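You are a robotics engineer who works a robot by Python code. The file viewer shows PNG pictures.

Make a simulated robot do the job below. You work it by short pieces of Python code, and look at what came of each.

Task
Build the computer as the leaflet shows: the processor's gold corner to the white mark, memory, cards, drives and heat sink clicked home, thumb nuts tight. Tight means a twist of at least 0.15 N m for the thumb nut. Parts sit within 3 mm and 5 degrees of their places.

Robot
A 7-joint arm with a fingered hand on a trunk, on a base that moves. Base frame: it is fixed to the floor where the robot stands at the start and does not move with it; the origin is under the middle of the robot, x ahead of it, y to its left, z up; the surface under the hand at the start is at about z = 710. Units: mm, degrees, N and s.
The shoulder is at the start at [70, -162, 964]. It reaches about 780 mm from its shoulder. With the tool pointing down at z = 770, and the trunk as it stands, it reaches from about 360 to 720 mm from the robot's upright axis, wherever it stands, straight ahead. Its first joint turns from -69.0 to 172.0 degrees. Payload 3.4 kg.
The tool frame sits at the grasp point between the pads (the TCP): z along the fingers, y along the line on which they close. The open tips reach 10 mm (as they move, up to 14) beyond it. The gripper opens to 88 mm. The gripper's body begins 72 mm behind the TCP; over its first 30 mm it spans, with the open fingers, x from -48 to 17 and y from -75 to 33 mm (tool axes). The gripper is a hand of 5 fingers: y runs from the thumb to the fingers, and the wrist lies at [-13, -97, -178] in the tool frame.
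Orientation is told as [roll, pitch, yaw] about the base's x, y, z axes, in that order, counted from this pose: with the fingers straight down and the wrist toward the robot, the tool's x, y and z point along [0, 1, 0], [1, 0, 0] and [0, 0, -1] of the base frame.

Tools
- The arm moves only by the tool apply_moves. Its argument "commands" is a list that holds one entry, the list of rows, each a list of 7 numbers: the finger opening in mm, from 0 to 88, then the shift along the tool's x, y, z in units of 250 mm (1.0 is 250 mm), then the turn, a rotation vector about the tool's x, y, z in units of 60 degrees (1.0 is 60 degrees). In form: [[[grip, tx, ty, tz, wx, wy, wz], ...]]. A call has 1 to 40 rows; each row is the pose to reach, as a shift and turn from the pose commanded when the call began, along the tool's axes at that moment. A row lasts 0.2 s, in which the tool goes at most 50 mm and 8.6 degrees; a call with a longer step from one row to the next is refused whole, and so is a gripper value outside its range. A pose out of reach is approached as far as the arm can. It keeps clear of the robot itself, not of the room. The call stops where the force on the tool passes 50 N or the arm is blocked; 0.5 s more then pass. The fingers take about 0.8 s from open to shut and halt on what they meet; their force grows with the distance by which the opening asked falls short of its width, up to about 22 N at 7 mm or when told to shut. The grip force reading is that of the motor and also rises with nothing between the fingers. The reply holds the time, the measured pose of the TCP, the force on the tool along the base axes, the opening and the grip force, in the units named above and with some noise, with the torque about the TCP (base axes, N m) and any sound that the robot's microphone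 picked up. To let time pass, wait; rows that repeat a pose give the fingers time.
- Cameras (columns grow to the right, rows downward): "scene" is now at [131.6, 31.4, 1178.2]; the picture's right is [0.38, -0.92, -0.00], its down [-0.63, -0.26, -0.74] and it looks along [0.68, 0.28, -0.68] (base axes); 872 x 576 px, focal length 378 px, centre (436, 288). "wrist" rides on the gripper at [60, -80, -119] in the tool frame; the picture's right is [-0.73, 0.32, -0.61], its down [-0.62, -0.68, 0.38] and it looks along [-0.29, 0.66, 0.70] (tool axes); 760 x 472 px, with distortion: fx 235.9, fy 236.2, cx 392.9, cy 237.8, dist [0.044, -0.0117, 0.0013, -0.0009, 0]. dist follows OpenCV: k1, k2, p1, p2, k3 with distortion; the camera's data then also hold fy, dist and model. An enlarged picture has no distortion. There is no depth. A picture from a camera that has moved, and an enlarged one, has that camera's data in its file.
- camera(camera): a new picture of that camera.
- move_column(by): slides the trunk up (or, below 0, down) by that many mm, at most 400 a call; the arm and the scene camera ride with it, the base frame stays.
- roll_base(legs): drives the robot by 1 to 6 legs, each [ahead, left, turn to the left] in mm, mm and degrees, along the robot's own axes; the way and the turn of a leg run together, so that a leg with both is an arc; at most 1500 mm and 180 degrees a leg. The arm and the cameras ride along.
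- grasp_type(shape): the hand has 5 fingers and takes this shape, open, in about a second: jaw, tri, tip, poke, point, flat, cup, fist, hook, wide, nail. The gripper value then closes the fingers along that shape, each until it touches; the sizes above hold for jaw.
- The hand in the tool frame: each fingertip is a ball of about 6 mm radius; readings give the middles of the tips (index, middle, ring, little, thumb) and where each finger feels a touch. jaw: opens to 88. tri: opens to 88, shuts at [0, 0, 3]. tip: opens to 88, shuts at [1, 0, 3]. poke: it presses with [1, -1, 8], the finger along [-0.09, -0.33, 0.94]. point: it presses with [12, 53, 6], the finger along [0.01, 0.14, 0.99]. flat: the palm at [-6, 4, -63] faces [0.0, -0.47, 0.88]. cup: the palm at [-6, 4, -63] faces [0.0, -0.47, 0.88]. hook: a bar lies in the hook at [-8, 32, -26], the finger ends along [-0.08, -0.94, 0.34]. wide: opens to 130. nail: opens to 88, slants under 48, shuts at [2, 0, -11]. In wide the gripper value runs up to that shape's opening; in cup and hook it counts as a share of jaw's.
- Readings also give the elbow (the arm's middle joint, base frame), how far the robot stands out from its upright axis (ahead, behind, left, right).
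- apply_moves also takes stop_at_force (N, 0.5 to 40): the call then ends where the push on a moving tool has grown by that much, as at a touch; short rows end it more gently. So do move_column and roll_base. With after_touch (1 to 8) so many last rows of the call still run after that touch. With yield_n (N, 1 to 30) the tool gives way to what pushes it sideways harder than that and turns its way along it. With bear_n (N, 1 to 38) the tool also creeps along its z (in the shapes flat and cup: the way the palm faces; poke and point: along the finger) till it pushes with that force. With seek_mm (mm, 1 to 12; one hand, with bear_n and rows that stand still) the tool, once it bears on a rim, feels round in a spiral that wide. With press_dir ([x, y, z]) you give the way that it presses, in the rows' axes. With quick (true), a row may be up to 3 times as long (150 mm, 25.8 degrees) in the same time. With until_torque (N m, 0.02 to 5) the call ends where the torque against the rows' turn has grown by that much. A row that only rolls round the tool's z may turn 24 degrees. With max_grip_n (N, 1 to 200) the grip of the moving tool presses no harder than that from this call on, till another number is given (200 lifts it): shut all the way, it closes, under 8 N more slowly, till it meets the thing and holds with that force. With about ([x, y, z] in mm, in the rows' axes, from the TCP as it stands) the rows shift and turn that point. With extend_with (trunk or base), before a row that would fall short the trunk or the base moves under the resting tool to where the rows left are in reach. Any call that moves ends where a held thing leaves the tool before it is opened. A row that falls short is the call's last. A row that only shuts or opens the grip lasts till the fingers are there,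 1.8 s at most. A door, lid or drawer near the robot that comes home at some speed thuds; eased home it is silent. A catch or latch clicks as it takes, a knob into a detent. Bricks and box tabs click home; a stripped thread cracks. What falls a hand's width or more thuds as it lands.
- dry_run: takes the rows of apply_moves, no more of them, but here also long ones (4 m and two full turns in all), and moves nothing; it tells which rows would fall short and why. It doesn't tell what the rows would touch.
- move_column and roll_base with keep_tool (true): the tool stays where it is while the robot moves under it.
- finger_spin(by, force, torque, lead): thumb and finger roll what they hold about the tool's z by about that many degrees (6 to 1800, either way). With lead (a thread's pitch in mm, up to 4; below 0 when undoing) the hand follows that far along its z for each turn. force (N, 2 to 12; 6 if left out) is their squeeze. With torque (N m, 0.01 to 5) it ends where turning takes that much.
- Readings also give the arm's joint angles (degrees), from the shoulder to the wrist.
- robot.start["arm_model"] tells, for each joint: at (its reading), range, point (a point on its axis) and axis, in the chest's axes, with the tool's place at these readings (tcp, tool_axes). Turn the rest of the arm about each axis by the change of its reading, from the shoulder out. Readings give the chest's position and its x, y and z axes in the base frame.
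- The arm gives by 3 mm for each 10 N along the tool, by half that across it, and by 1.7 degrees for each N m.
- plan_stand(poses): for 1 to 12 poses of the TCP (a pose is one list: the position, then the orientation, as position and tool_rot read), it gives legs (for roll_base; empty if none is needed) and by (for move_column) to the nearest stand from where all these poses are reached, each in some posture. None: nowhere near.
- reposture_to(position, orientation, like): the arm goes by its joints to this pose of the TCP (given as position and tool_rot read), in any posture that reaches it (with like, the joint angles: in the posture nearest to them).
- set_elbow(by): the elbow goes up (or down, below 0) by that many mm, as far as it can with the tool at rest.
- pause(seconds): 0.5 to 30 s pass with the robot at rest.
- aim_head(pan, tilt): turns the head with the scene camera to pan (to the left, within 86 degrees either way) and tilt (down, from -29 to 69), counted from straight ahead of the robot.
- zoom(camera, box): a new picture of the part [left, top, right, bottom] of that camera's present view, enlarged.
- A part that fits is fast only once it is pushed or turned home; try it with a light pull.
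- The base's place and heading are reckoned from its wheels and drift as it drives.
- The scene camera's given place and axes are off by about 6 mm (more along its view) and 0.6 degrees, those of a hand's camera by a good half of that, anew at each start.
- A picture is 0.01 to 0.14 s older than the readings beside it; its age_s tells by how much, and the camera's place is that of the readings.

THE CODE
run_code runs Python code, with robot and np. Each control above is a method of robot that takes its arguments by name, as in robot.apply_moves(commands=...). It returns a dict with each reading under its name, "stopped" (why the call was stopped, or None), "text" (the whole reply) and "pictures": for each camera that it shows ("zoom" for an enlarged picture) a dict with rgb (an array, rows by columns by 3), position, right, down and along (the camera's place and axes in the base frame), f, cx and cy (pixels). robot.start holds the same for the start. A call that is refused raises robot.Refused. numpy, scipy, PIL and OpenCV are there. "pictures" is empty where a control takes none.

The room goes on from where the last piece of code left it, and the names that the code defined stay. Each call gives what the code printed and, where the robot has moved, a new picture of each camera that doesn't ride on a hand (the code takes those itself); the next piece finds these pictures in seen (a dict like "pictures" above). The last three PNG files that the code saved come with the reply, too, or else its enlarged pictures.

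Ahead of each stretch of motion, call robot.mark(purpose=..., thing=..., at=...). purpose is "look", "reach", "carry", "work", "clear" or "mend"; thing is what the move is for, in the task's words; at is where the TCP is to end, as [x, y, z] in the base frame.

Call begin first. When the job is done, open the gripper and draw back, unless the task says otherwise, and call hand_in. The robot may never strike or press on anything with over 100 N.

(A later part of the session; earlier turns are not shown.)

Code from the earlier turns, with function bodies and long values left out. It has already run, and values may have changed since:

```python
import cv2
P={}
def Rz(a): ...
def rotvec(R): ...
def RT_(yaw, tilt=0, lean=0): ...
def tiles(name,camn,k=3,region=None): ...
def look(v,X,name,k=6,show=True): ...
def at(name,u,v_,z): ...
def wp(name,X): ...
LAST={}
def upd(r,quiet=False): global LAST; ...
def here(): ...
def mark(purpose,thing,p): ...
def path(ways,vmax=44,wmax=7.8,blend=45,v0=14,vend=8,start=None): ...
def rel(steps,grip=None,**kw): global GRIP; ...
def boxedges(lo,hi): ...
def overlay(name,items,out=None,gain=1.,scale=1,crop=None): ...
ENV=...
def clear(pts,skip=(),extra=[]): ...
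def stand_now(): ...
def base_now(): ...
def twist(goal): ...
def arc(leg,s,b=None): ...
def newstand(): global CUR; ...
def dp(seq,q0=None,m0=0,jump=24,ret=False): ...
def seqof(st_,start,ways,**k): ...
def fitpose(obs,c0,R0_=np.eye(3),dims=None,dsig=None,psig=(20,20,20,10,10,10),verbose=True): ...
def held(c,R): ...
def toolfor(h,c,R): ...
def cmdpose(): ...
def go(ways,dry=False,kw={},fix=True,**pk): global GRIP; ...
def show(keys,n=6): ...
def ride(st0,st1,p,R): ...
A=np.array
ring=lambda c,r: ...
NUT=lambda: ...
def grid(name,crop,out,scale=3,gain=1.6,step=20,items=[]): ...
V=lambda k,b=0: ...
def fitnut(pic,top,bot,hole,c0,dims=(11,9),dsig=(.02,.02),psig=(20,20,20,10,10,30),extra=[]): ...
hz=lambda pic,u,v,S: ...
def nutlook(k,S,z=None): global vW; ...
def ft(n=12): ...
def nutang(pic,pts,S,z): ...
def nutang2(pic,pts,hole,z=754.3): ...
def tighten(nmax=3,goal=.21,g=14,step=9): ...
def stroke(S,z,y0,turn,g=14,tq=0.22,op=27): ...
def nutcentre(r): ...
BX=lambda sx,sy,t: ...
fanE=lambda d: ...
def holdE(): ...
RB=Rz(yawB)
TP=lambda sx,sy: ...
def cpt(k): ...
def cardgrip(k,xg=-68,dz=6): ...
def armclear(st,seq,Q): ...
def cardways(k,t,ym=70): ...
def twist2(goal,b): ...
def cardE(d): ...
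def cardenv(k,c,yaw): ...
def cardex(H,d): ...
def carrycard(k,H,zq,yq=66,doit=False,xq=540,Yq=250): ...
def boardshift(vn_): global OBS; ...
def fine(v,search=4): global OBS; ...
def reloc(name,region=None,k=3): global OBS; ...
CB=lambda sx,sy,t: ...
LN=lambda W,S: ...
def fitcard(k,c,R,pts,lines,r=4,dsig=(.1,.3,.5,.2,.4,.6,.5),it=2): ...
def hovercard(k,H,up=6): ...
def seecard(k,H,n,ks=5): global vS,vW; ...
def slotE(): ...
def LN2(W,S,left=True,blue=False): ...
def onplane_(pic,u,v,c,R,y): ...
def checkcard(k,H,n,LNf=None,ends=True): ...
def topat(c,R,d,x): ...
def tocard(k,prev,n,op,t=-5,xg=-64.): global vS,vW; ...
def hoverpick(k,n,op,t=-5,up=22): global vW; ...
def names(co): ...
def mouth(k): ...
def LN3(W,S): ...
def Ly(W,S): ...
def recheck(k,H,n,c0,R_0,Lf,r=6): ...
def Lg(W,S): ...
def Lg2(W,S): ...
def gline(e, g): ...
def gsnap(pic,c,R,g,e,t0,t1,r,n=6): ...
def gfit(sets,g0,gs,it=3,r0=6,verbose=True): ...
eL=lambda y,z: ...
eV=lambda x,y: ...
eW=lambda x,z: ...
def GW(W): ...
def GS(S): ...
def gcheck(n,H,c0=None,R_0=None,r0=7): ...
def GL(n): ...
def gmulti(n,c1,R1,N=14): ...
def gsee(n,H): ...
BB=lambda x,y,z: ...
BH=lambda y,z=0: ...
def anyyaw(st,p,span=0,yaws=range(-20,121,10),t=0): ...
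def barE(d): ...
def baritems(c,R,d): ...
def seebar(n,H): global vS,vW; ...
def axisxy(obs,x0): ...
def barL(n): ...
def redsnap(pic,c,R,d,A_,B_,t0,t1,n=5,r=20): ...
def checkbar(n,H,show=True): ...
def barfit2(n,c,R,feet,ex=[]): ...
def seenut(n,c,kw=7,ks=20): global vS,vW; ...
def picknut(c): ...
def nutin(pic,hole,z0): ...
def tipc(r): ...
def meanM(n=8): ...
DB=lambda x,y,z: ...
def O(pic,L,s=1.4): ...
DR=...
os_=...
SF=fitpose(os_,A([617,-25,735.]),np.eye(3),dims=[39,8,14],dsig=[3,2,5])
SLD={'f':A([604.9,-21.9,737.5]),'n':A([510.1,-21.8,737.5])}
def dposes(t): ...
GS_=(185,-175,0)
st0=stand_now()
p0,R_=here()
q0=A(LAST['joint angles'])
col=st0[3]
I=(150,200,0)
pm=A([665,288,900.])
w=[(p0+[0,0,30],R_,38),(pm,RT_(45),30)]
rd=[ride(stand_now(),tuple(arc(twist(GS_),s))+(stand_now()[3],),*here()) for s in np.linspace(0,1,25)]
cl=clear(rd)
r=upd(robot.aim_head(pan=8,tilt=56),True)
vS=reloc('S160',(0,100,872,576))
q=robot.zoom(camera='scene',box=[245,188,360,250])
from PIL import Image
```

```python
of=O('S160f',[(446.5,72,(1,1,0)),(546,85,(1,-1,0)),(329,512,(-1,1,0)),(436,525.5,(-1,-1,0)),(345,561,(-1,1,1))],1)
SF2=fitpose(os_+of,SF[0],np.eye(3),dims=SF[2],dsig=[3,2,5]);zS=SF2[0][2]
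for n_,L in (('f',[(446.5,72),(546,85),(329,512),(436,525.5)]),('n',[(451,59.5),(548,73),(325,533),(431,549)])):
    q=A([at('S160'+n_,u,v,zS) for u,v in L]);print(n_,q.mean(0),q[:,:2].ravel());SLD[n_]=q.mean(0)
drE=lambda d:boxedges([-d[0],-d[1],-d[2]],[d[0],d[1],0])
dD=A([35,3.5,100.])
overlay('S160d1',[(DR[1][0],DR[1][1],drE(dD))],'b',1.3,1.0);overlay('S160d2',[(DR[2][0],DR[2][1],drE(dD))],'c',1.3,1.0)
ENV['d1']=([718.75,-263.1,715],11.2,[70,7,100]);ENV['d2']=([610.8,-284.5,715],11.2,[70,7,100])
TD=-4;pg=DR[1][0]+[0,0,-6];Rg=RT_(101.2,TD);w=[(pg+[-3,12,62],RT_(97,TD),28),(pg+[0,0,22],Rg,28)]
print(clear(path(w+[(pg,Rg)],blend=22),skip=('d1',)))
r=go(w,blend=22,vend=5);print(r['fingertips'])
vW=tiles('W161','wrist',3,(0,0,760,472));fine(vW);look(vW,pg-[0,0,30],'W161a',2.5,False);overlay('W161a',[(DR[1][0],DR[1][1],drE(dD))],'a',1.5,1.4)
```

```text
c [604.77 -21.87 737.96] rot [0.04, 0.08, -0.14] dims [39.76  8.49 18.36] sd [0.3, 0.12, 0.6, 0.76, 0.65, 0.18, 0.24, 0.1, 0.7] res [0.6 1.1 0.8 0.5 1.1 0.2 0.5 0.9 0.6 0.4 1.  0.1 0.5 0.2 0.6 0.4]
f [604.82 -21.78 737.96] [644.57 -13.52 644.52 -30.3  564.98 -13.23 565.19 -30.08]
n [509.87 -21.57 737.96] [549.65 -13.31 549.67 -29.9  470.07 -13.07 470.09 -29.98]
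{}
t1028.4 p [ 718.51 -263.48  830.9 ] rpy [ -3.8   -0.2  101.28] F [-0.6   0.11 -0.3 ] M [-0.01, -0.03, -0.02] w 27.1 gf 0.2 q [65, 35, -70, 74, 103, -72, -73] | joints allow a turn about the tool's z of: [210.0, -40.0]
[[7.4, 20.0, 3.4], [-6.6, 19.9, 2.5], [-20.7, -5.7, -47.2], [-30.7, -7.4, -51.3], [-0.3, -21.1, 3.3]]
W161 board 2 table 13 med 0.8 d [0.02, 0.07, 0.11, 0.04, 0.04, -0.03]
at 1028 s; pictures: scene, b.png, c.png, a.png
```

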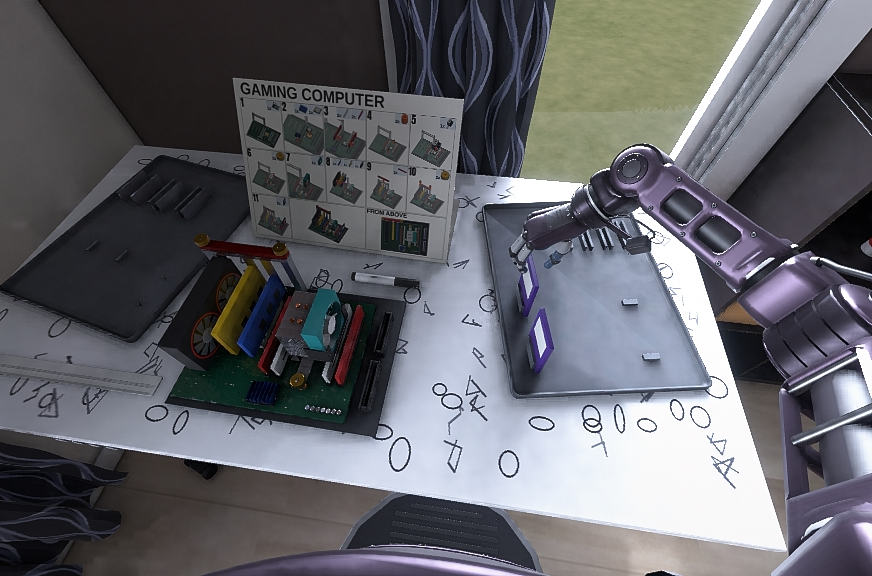

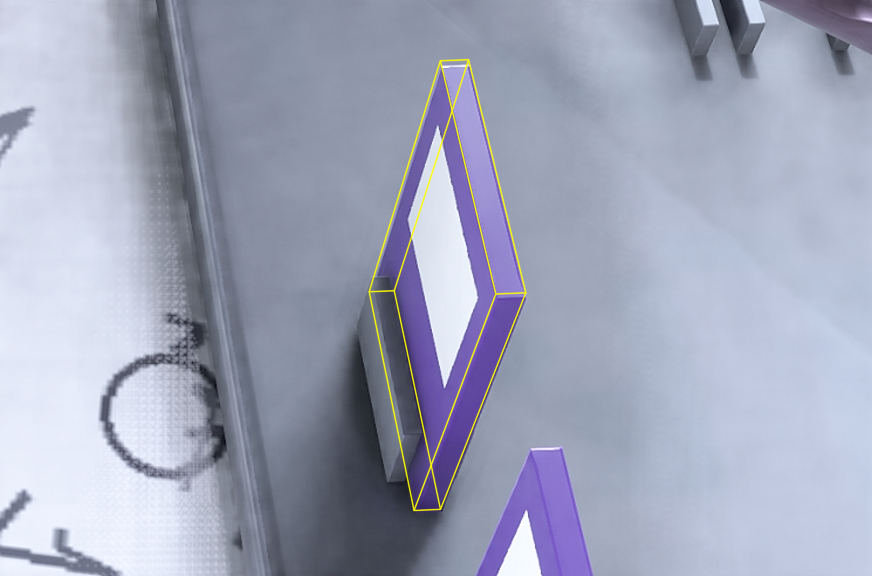

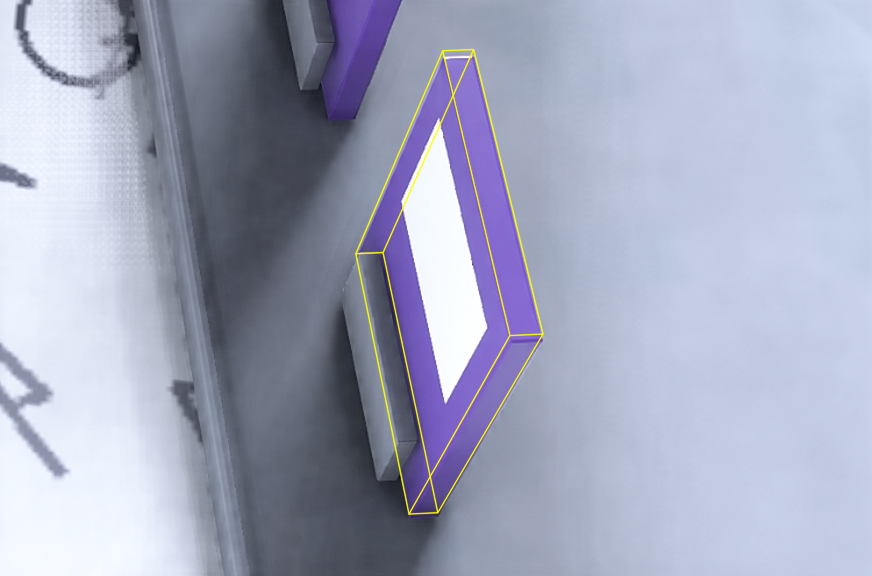

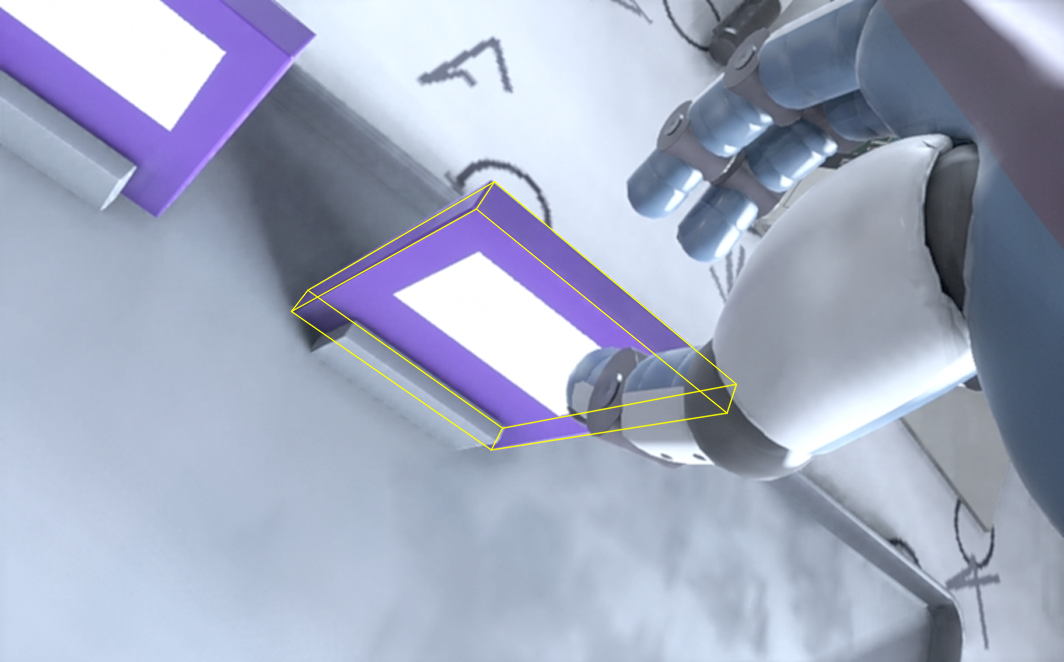

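```python
def pickdrive(i):
    pg=DR[i][0]+[0,0,-7.2];Rg=RT_(101.2,TD);mark('reach','drive',pg)
    r=go([(pg,Rg,22)],vend=5,vmax=14,kw=dict(stop_at_force=4))
    r=rel([[0,0,0]]*2,grip=0,max_grip_n=14);print(r['fingertips'])
    return held(DR[i][0]-[0,0,.5],Rz(11.2))
def drex(H): return [(H[0]+H[1]@A([x,0,z],float),5) for x in (-31,0,31) for z in (-96,-64,-32,-4)]
def carrydrive(i,k,H,up=6):
    p0,R_=here();pt,Rt=toolfor(H,SLD[k]+[0,0,100+up],RB)
    w=[(p0+[0,0,42],R_),(pt+[0,-25,22],Rt),(pt+[0,0,8],Rt),(pt,Rt)];pk=dict(blend=16,v0=6,vend=4,vmax=40)
    cl=clear(path(w,**pk),skip=('d%d'%i,),extra=drex(H));print(cl,dp(seqof(stand_now(),(p0,R_),w+[(pt-[0,0,24],Rt)]),A(LAST['joint angles'])))
    assert min([v[0] for v in cl.values()]+[99])>5
    mark('carry','drive',pt-[0,0,up+14]);r=go(w,**pk);print(r['fingertips'])
def seedrive(n,H,k):
    global vS,vW
    p,R=here();c=p+R@H[0];Rc=R@H[1]
    vS=tiles('S%d'%n,'scene',3,(150,200,700,520));fine(vS);look(vS,c+Rc@[0,0,-60],'S%da'%n,6,False);look(vS,SLD[k],'S%db'%n,10,False)
    vW=tiles('W%d'%n,'wrist',3,(0,0,760,472));fine(vW);look(vW,c+Rc@[0,0,-45],'W%da'%n,3,False);look(vW,SLD[k],'W%db'%n,6,False)
    p,R=here();return p+R@H[0],R@H[1]
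def showdrive(n,c,R,k):
    it=[(c,R,drE(dD)),(SLD[k],RB,boxedges([-39.8,-8.5,-.01],[39.8,8.5,0]))]
    overlay('W%da'%n,it,'a',1.6,1.3);overlay('W%db'%n,it,'b',2.0,1.3);overlay('S%da'%n,it,'c',1.8,1.3)
HD=pickdrive(1);print(HD[0]);carrydrive(1,'f',HD)
c1,R1=seedrive(162,HD,'f');showdrive(162,c1,R1,'f')
```

```text
t1029.9 p [ 719.74 -263.48  808.9 ] rpy [ -4.2    0.3  101.36] F [-0.23 -0.34  0.  ] M [-0.02, 0.02, 0.0] w 21.5 gf 0.1 q [63, 35, -70, 72, 102, -70, -74] | joints allow a turn about the tool's z of: [110.0, -40.0]
t1031.5 p [ 719.88 -263.11  809.2 ] rpy [ -4.1    0.2  101.16] F [0.11 0.91 0.9 ] M [0.03, 0.05, -0.04] w 0.0 gf 14.2 q [63, 35, -70, 72, 102, -70, -74] | mean force: [-0.08, 0.32, 0.48] ; touch: [[10.1, 2.6, 3.7], [-7.9, 1.9, 3.0], -, -, [-0.3, -5.8, 2.3]] ; joints allow a turn about the tool's z of: [110.0, -40.0]
[[9.9, 5.1, 3.8], [-7.8, 6.1, 4.0], [-21.2, -6.4, -51.3], [-30.3, -6.7, -55.1], [-0.1, -8.6, 4.1]]
[ 0.71  0.22 -5.57]
{'d2': (38, 16), 'fan': (31, 10), 's4': (39, 24)} 24.215891985652807
t1034.2 p [607.72 -20.16 839.5 ] rpy [-4.1   0.1  89.66] F [-0.03 -0.09 -0.2 ] M [-0.02, -0.02, -0.02] w 0.0 gf 14.1 q [68, 13, -84, 98, 69, -56, -8] | touch: [[6.7, 1.6, 3.9], [-7.4, 3.0, 2.9], -, -, [-0.6, -4.9, 3.0]] ; joints allow a turn about the tool's z of: [50.0, -80.0]
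[[7.4, 4.6, 4.1], [-7.8, 6.1, 4.0], [-20.2, -4.9, -55.1], [-30.9, -5.2, -58.9], [-0.4, -9.5, 2.6]]
S162 board 21 table 24 med 0.17 d [0.03, 0.03, -0.08, -0.08, 0.01, 0.03]
W162 board 14 table 10 med 0.37 d [-0.27, -0.04, -0.35, 0.03, -0.06, 0.08]
at 1034 s; pictures: scene, a.png, b.png, c.png
```

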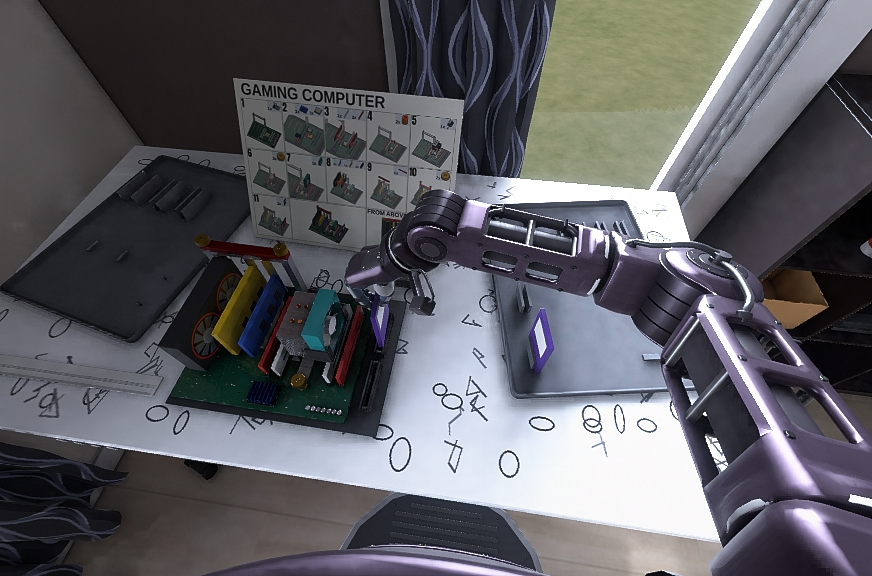

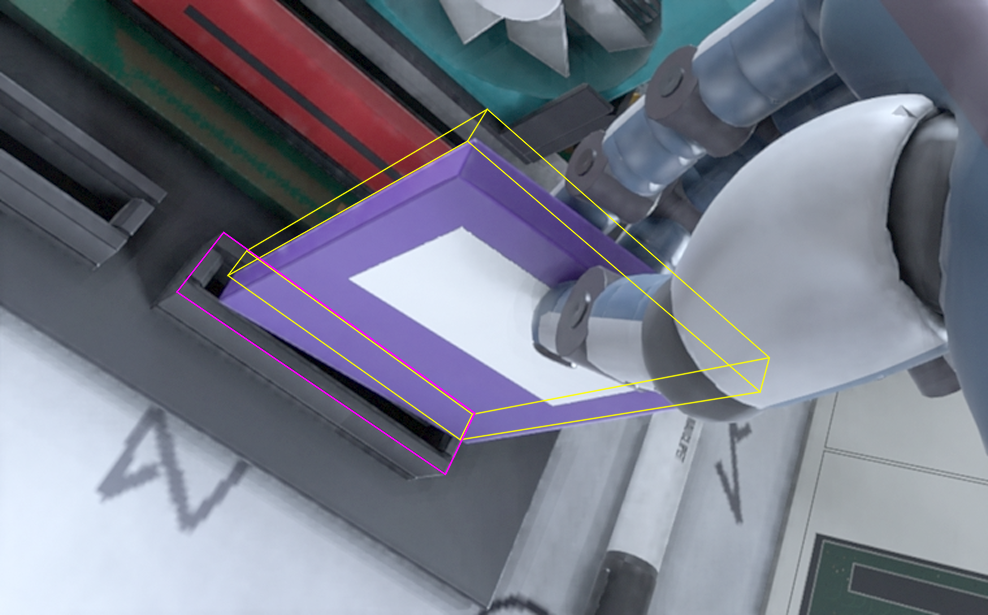

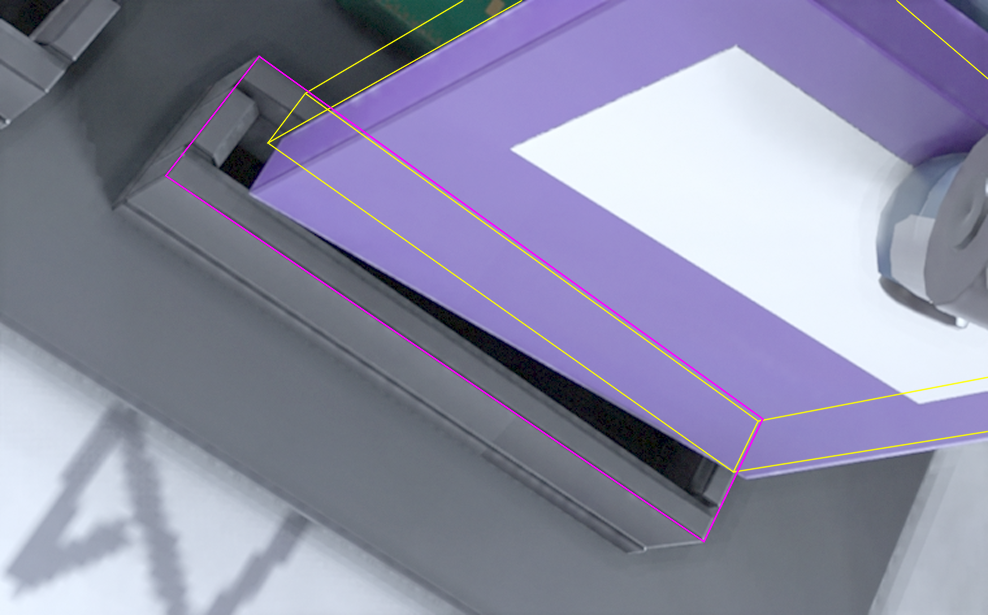

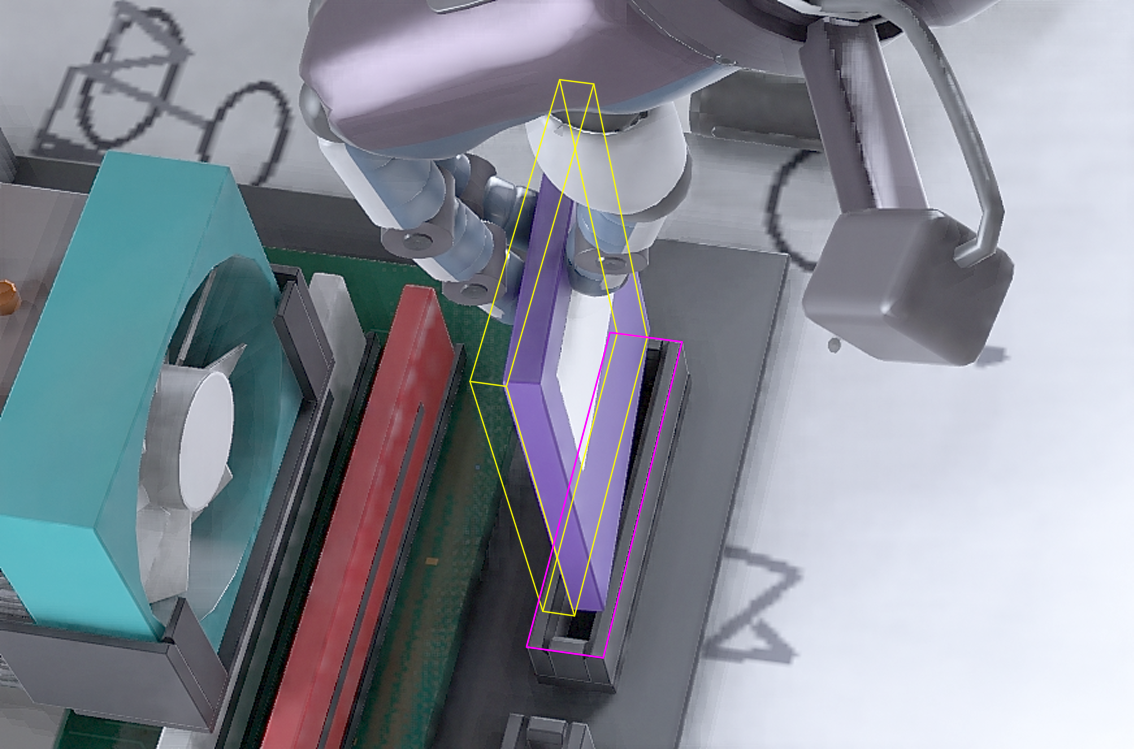

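```python
o=O('W162b',[(249,193,(-1,-1,1)),(280,141,(-1,1,1)),(748,478,(1,-1,1))],1.3)+O('W162a',[(476,139,(-1,1,0)),(460,175,(-1,-1,0))],1.3)+O('S162a',[(506,384,(-1,1,0)),(540,384,(-1,-1,0)),(604,610,(-1,-1,1)),(576,610,(-1,1,1)),(648,335,(1,-1,1))],1.3)
c2,R2,dd=fitpose(o,c1,R1,dims=dD,dsig=[.1,.1,.4])
def pursnap(pic,c,R,d,A_,B_,t0,t1,n=6,r=8):
    im=P[pic]['rgb'].astype(np.float32);ch=cv2.GaussianBlur((im[...,2]-im[...,1])/(im[...,2]+im[...,1]+40),(0,0),.9);h,w=ch.shape;out=[];a,b=c+R@A_(d),c+R@B_(d)
    g=cv2.GaussianBlur(im.mean(2)/400,(0,0),.9)
    for t in np.linspace(t0,t1,n):
        u=wp(pic,a+t*(b-a));u2=wp(pic,a+(t+1e-3)*(b-a))
        if not(r+3<u[0]<w-r-3 and r+3<u[1]<h-r-3): continue
        tv=(u2-u)/np.linalg.norm(u2-u);nv=A([-tv[1],tv[0]]);s=np.arange(-r,r+.01,.25);G=(u-.5+s[:,None,None]*nv+np.arange(-2,3)[None,:,None]*tv).astype(np.float32)
        pr=cv2.remap(ch,G[...,0],G[...,1],cv2.INTER_LINEAR).mean(1);pg_=cv2.remap(g,G[...,0],G[...,1],cv2.INTER_LINEAR).mean(1);gr=np.hypot(pr[4:]-pr[:-4],pg_[4:]-pg_[:-4]);i=gr.argmax()
        if gr[i]<.02 or i in (0,len(gr)-1): continue
        q=u+s[i+2]*nv;out.append((pic,q[0],q[1],A_,B_))
    return out
def DL(n,bottom=True):
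    Wa,Wb,Sa,Sb=['%s%d%s'%(a,n,b) for a,b in ('Wa','Wb','Sa','Sb')]
    L=[(Wa,DB(-1,1,0),DB(-1,1,1),.05,.8),(Wa,DB(-1,1,0),DB(1,1,0),.05,.3),(Wa,DB(1,-1,0),DB(1,-1,1),.3,.8),(Wb,DB(1,-1,0),DB(1,-1,1),.5,.8),(Wb,DB(-1,1,0),DB(-1,1,1),.5,.8),(Sa,DB(-1,1,0),DB(-1,1,1),.05,.8),(Sa,DB(-1,1,0),DB(1,1,0),.03,.2),(Sa,DB(-1,1,0),DB(-1,-1,0),.25,.75)]
    if bottom: L+=[(Wb,DB(-1,-1,1),DB(1,-1,1),.05,.95),(Wb,DB(-1,-1,1),DB(-1,1,1),.25,.75),(Sb,DB(-1,-1,1),DB(1,-1,1),.05,.9),(Sb,DB(-1,-1,1),DB(-1,1,1),.25,.75)]
    return L
def fitdrive(n,c,R,k,bottom=True,rs=(10,5,3),free=False):
    d=dD
    for i,rr in enumerate(rs):
        obs=sum([pursnap(L[0],c,R,d,*L[1:],r=rr) for L in DL(n,bottom)],[]);c,R,d=fitpose(obs,c,R,dims=dD,dsig=[.15,.15,.5] if free else [.02]*3,verbose=i==len(rs)-1)
    print('bottom-mouth',c+R@[0,0,-d[2]]-SLD[k],'rot',np.degrees(rotvec(R@RB.T)),'tool',here()[0],cmdpose());return c,R,d
c2,R2,dd=fitdrive(162,c2,R2,'f',free=True);showdrive(162,c2,R2,'f')
for u,v in [(259,57),(166,176),(704,541)]: print(at('W162b',u/1.3,v/1.3,SLD['f'][2])-SLD['f'])
```

```text
c [606.24 -23.94 846.66] rot [0.08, -0.18, 4.99] dims [35.    3.37 99.9 ] sd [0.26, 0.4, 0.6, 0.17, 0.12, 0.21, 0.09, 0.09, 0.4] res [0.8 0.4 0.8 0.1 1.3 2.4 1.1 0.7 1.9 3.3]
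c [606.08 -23.57 846.04] rot [0.02, -0.02, -0.0] dims [34.97  3.56 99.48] sd [0.22, 0.21, 0.35, 0.17, 0.14, 0.18, 0.12, 0.1, 0.54] res [0.7 1.6 1.4 1.1 2.4 1.7 0.1 0.8 0.8 1.4 0.8 1.2 1.4 1.5 1.5 2.  1.7 1.8 1.5 0.7 0.7 0.7 0.7 0.3 0.1 0.6 0.4 1.1 1.1 0.2 0.8 0.6 0.8 0.6 0.2 0.  0.2
 0.2 0.2 0.4 0.4 0.9 1.1 1.1 1.3 1.3 1.5 0.2 0.2 0.9 0.2 0.3 0.5 0.  0.  0.  0.2 0.4 0.7 0.2 0.1 0.2 0.6 0.6 0.1 0.2 0.1 0.  0.1 0.1 0. ]
bottom-mouth [ 1.46 -1.8   8.6 ] rot [-0.01 -0.11  4.53] tool [606.76 -20.54 839.5 ] [605.26 -21.59 838.45]
[-39.75   8.52   0.  ]
[-39.79  -8.41   0.  ]
[39.74 -8.54  0.  ]
at 1034 s; pictures: scene, a.png, b.png, c.png
```

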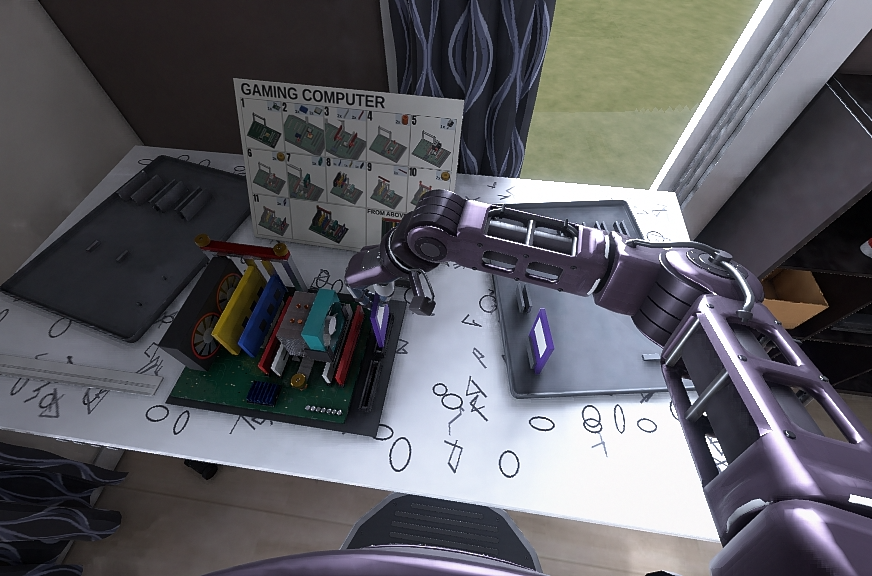

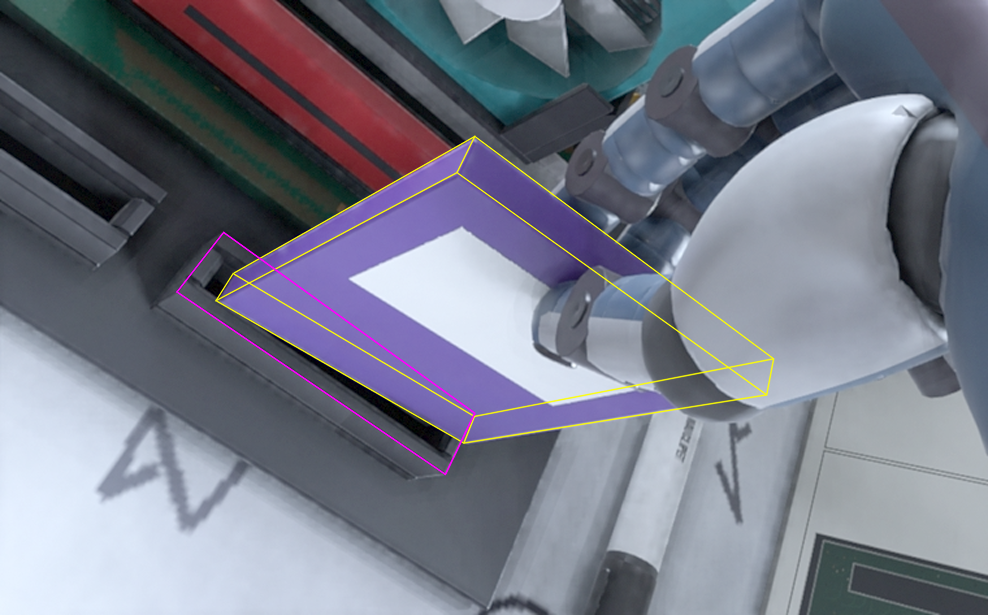

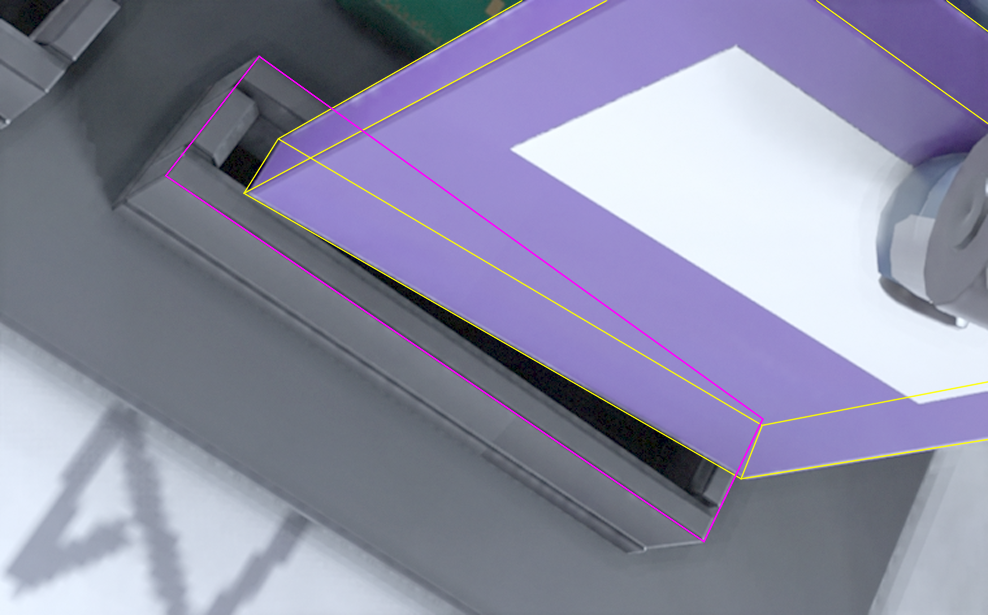

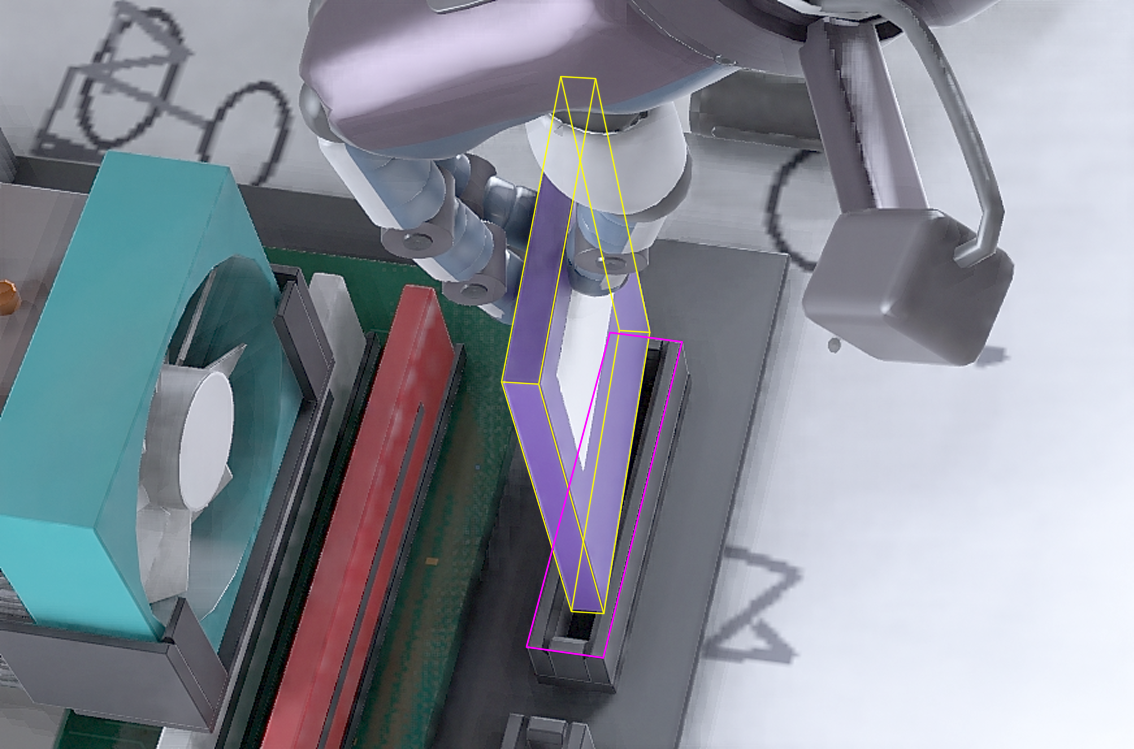

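```python
dD=A([35,3.5,99.7])
def aligndrive(c,R_,k,up):
    H=held(c,R_);Hb=(H[0]+H[1]@[0,0,-dD[2]],H[1]);p,R=here();pt,Rt=toolfor(Hb,SLD[k]+[0,0,up],RB);e=pt-p;w=np.degrees(rotvec(Rt@R.T));print(e,w);return H,e,w
HD,e,w=aligndrive(c2,R2,'f',2.5)
r=rel([[*(e*[f,f,f*f]),*(w*f)] for f in (.35,.7,1,1)],stop_at_force=2.5)
c1,R1=seedrive(163,HD,'f');c3,R3,_=fitdrive(163,c1,R1,'f',rs=(14,7,4,3));showdrive(163,c3,R3,'f')
```

```text
[-1.04  1.72 -5.88] [ 0.01  0.11 -4.53]
t1035.1 p [605.19 -19.88 833.8 ] rpy [-4.    0.   85.33] F [ 0.37 -0.45 -0.5 ] M [-0.01, -0.02, 0.02] w 0.0 gf 13.7 q [66, 13, -84, 99, 64, -56, -1] | touch: [[7.0, 1.4, 4.7], [-7.3, 2.7, 2.1], -, -, [0.4, -5.2, 3.4]] ; joints allow a turn about the tool's z of: [110.0, -90.0]
S163 board 20 table 26 med 0.16 d [-0.07, 0.02, 0.04, -0.02, 0.01, 0.02]
W163 board 14 table 10 med 0.43 d [-0.14, -0.13, 0.19, -0.09, -0.05, 0.04]
c [604.14 -21.84 840.28] rot [0.01, 0.01, -0.01] dims [35.    3.51 99.7 ] sd [0.17, 0.16, 0.3, 0.08, 0.1, 0.13, 0.02, 0.02, 0.02] res [0.4 1.1 1.  1.2 2.5 2.2 0.3 0.3 0.6 0.9 1.3 1.  1.2 1.2 1.2 1.6 1.6 1.7 1.4 1.7 0.6 0.4 0.4 0.2 0.2 0.2 1.  0.6 0.4 0.4 0.2 0.6 0.8 1.2 1.  1.4 0.
 0.2 0.2 0.2 0.4 0.6 1.4 1.4 1.4 1.4 1.6 1.4 0.8 0.6 0.4 0.2 0.  0.2 0.6 0.6 0.4 0.4 0.2 0.  0.2 0.2 0.  0.1 0.4 0.5 0.  0.  0.1 0.4 0.4 0.5]
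bottom-mouth [0.81 0.84 2.63] rot [ 0.51 -0.85 -0.5 ] tool [605.07 -19.77 833.8 ] [603.62 -20.14 832.26]
at 1035 s; pictures: scene, a.png, b.png, c.png
```

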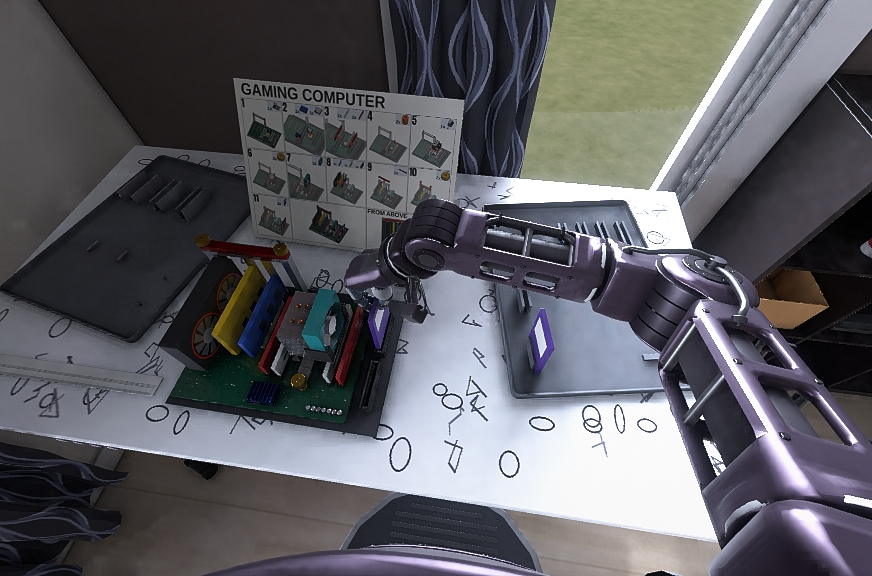

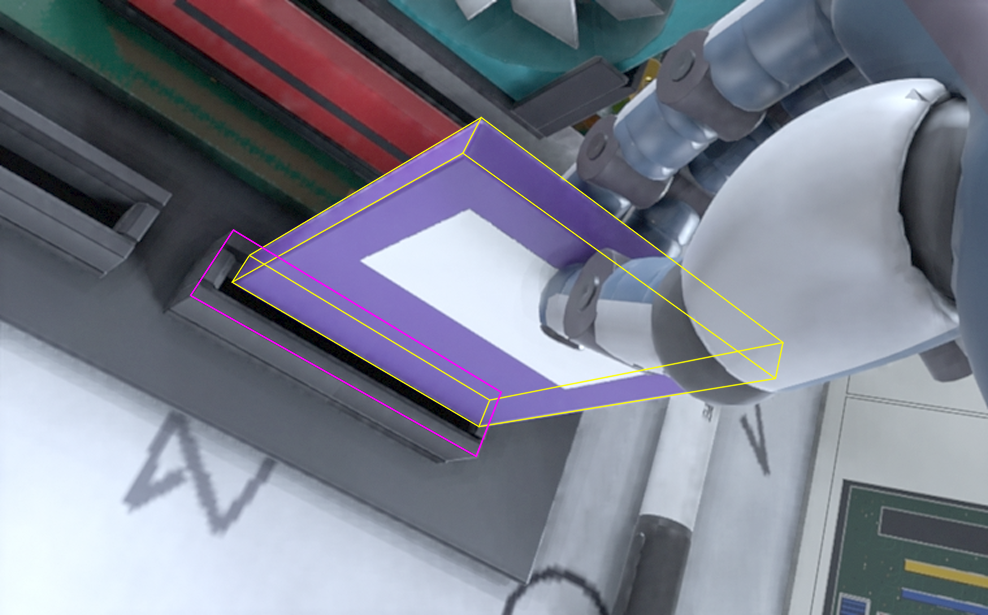

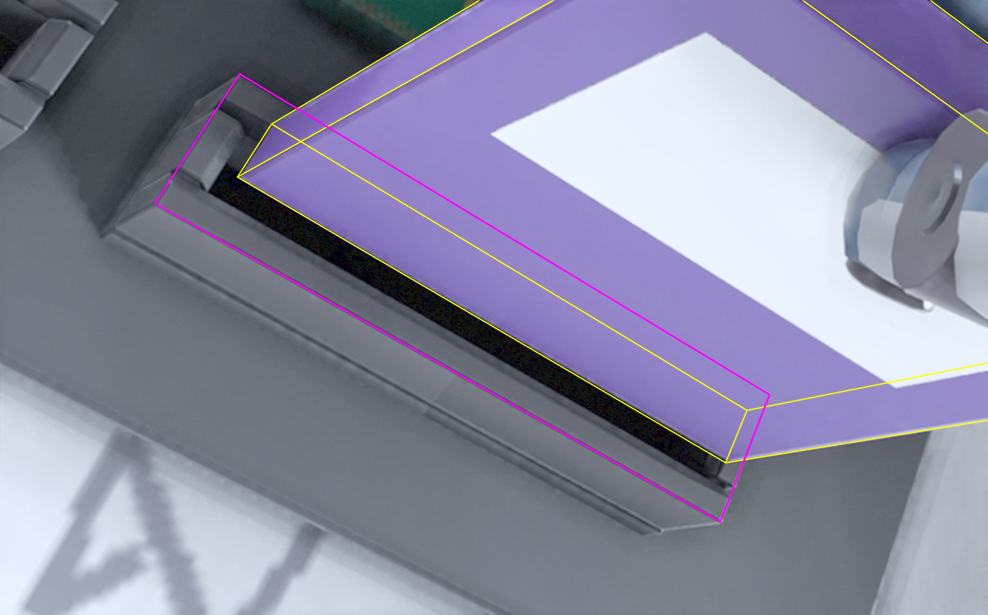

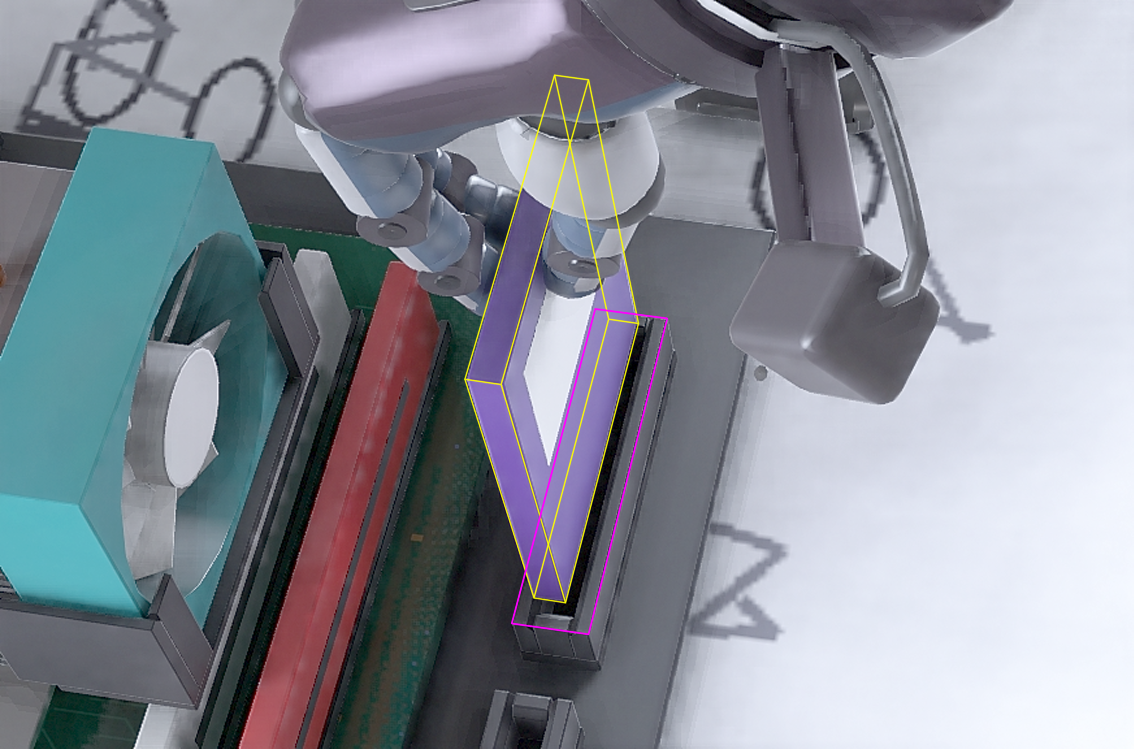

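```python
HD,e,w=aligndrive(c3,R3,'f',0)
mark('work','drive',here()[0]-[0,0,17])
r=rel([[e[0],e[1],-1.4*i,*w] for i in range(0,17)],stop_at_force=5)
c1,R1=seedrive(164,HD,'f');print('pred',c1+R1@[0,0,-dD[2]]-SLD['f']);c4,R4,_=fitdrive(164,c1,R1,'f',bottom=False,rs=(14,7,4,3));showdrive(164,c4,R4,'f')
```

```text
[ 0.56  0.   -2.65] [-0.51  0.85  0.5 ]
t1038.8 p [603.9  -20.09 817.1 ] rpy [-3.2   0.8  85.81] F [-0.53 -0.87  1.2 ] M [0.0, 0.03, 0.04] w 0.0 gf 14.0 q [65, 12, -85, 96, 65, -56, -4] | touch: [[3.3, 1.8, 4.3], [-5.3, 2.9, 3.8], -, -, [-0.2, -5.5, 2.6]] ; joints allow a turn about the tool's z of: [50.0, -80.0] ; heard: snap ; stopped in row 16: the force on the tool changed by as much as was asked; the commanded pose now lies on the row's line, as far along as the tool got
S164 board 20 table 26 med 0.13 d [-0.03, 0.01, 0.02, -0.01, 0.02, 0.01]
W164 board 12 table 10 med 0.22 d [-0.22, 0.24, -0.05, -0.03, -0.05, -0.04]
pred [ -1.77  -0.77 -14.04]
c [604.55 -21.99 824.63] rot [0.0, -0.0, 0.01] dims [35.   3.5 99.7] sd [0.21, 0.23, 0.41, 0.31, 0.24, 0.19, 0.02, 0.02, 0.02] res [1.  0.7 0.8 1.2 0.8 0.5 0.6 0.3 0.3 0.3 0.3 0.3 2.5 2.6 0.8 0.8 0.8 0.9 0.2 0.2 0.2 0.2 0.  0.  0.2 0.2 0.4 0.6 0.6 0.6 0.2 0.4 0.6 0.6 0.6 0.4 0.4
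 0.4 0.2 0.2 0.2 0.2 1.1 1.1 1.1 1.1 1.3 1.1]
bottom-mouth [ -0.35  -0.31 -13.04] rot [-0.06  0.05 -0.32] tool [603.88 -20.18 817.1 ] [604.17 -20.25 816.1 ]
at 1039 s; pictures: scene, a.png, b.png, c.png
```

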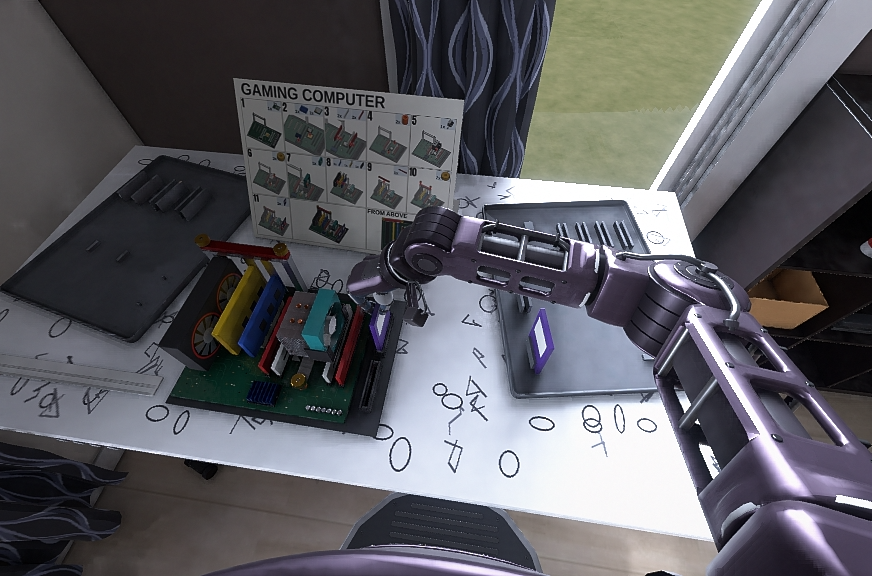

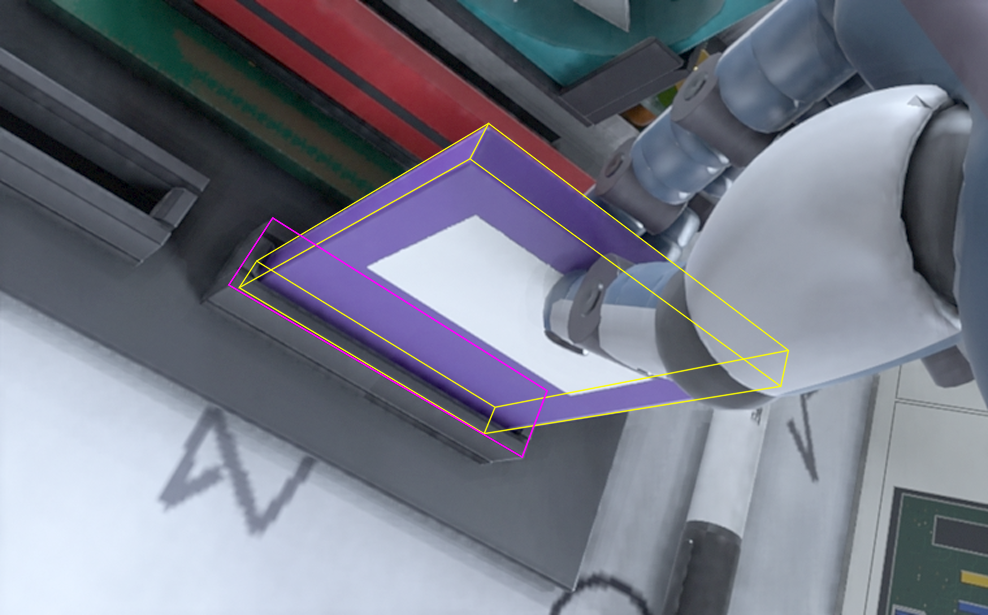

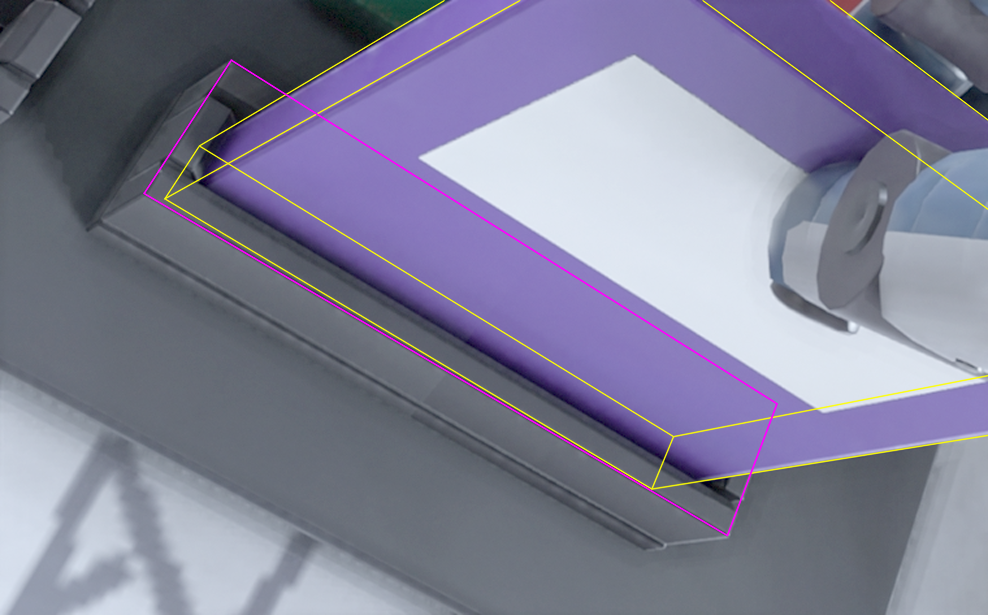

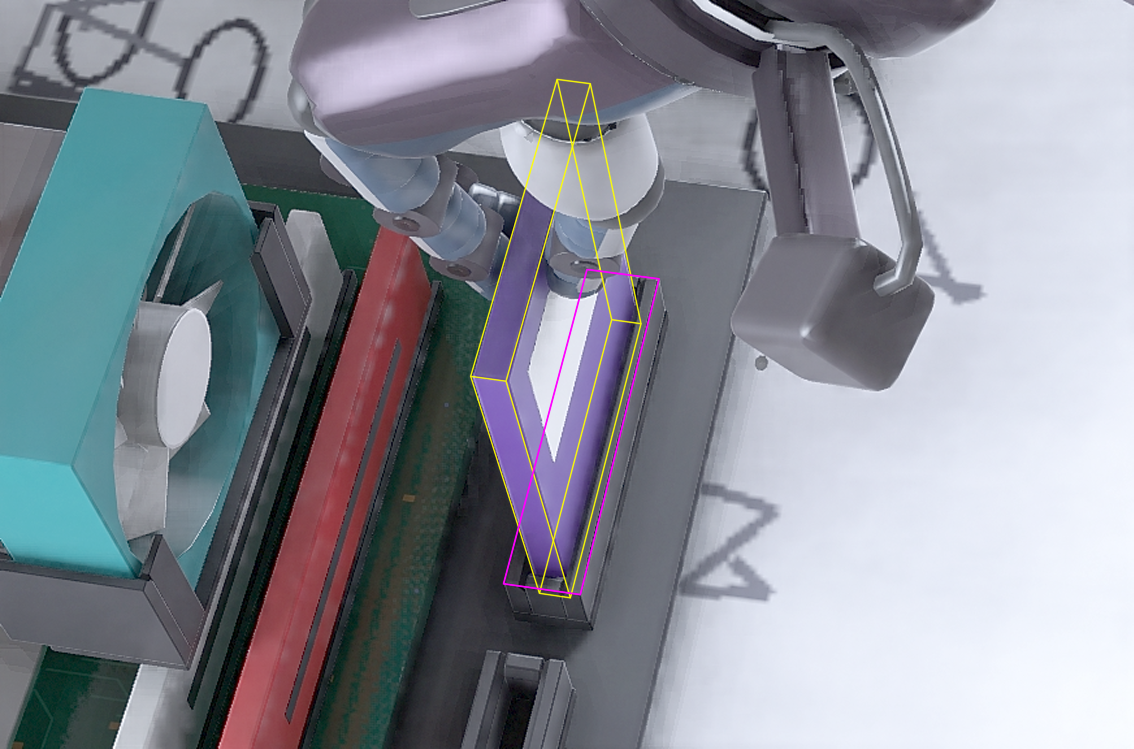

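```python
z0=here()[0][2];mark('work','drive',here()[0])
r=rel([[0,0,1.2*i] for i in range(1,8)],stop_at_force=4.5);print(here()[0][2]-z0)
c1,R1=seedrive(165,HD,'f');c5,R5,_=fitdrive(165,c4,R4,'f',bottom=False,rs=(10,6,4,3));overlay('W165a',[(c5,R5,drE(dD))],'a',1.6,1.0)
```

```text
t1040.1 p [603.94 -20.31 817.5 ] rpy [-3.2  0.8 85.8] F [ 0.76 -1.44 -1.5 ] M [0.01, 0.01, 0.04] w 0.0 gf 14.1 q [65, 12, -85, 96, 65, -56, -4] | touch: [[2.7, 2.2, 4.2], [-6.2, 2.7, 2.3], -, -, [0.4, -5.7, 2.5]] ; joints allow a turn about the tool's z of: [50.0, -80.0] ; stopped in row 4: the force on the tool changed by as much as was asked; the commanded pose now lies on the row's line, as far along as the tool got
0.39999999999997726
S165 board 20 table 26 med 0.13 d [-0.03, 0.02, 0.02, -0.02, 0.01, 0.01]
W165 board 12 table 10 med 0.32 d [-0.19, 0.23, -0.01, -0.03, -0.05, -0.05]
c [604.57 -22.   824.56] rot [-0.08, 0.08, 0.01] dims [35.   3.5 99.7] sd [0.21, 0.23, 0.41, 0.31, 0.24, 0.19, 0.02, 0.02, 0.02] res [0.8 1.2 0.8 1.6 0.8 0.3 0.2 0.2 0.1 0.2 0.2 0.8 2.4 2.6 0.8 0.4 0.8 1.2 0.2 0.2 0.2 0.2 0.  0.1 0.2 0.2 0.4 0.7 0.5 0.8 0.1 0.4 0.6 0.6 0.5 0.5 0.3
 0.3 0.1 0.3 0.3 0.1 1.1 1.3 1.1 1.1 1.1 1.1]
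bottom-mouth [ -0.34  -0.3  -13.11] rot [-0.05  0.06 -0.37] tool [603.94 -20.37 817.5 ] [604.11 -20.5  817.5 ]
at 1040 s; pictures: scene, a.png
```

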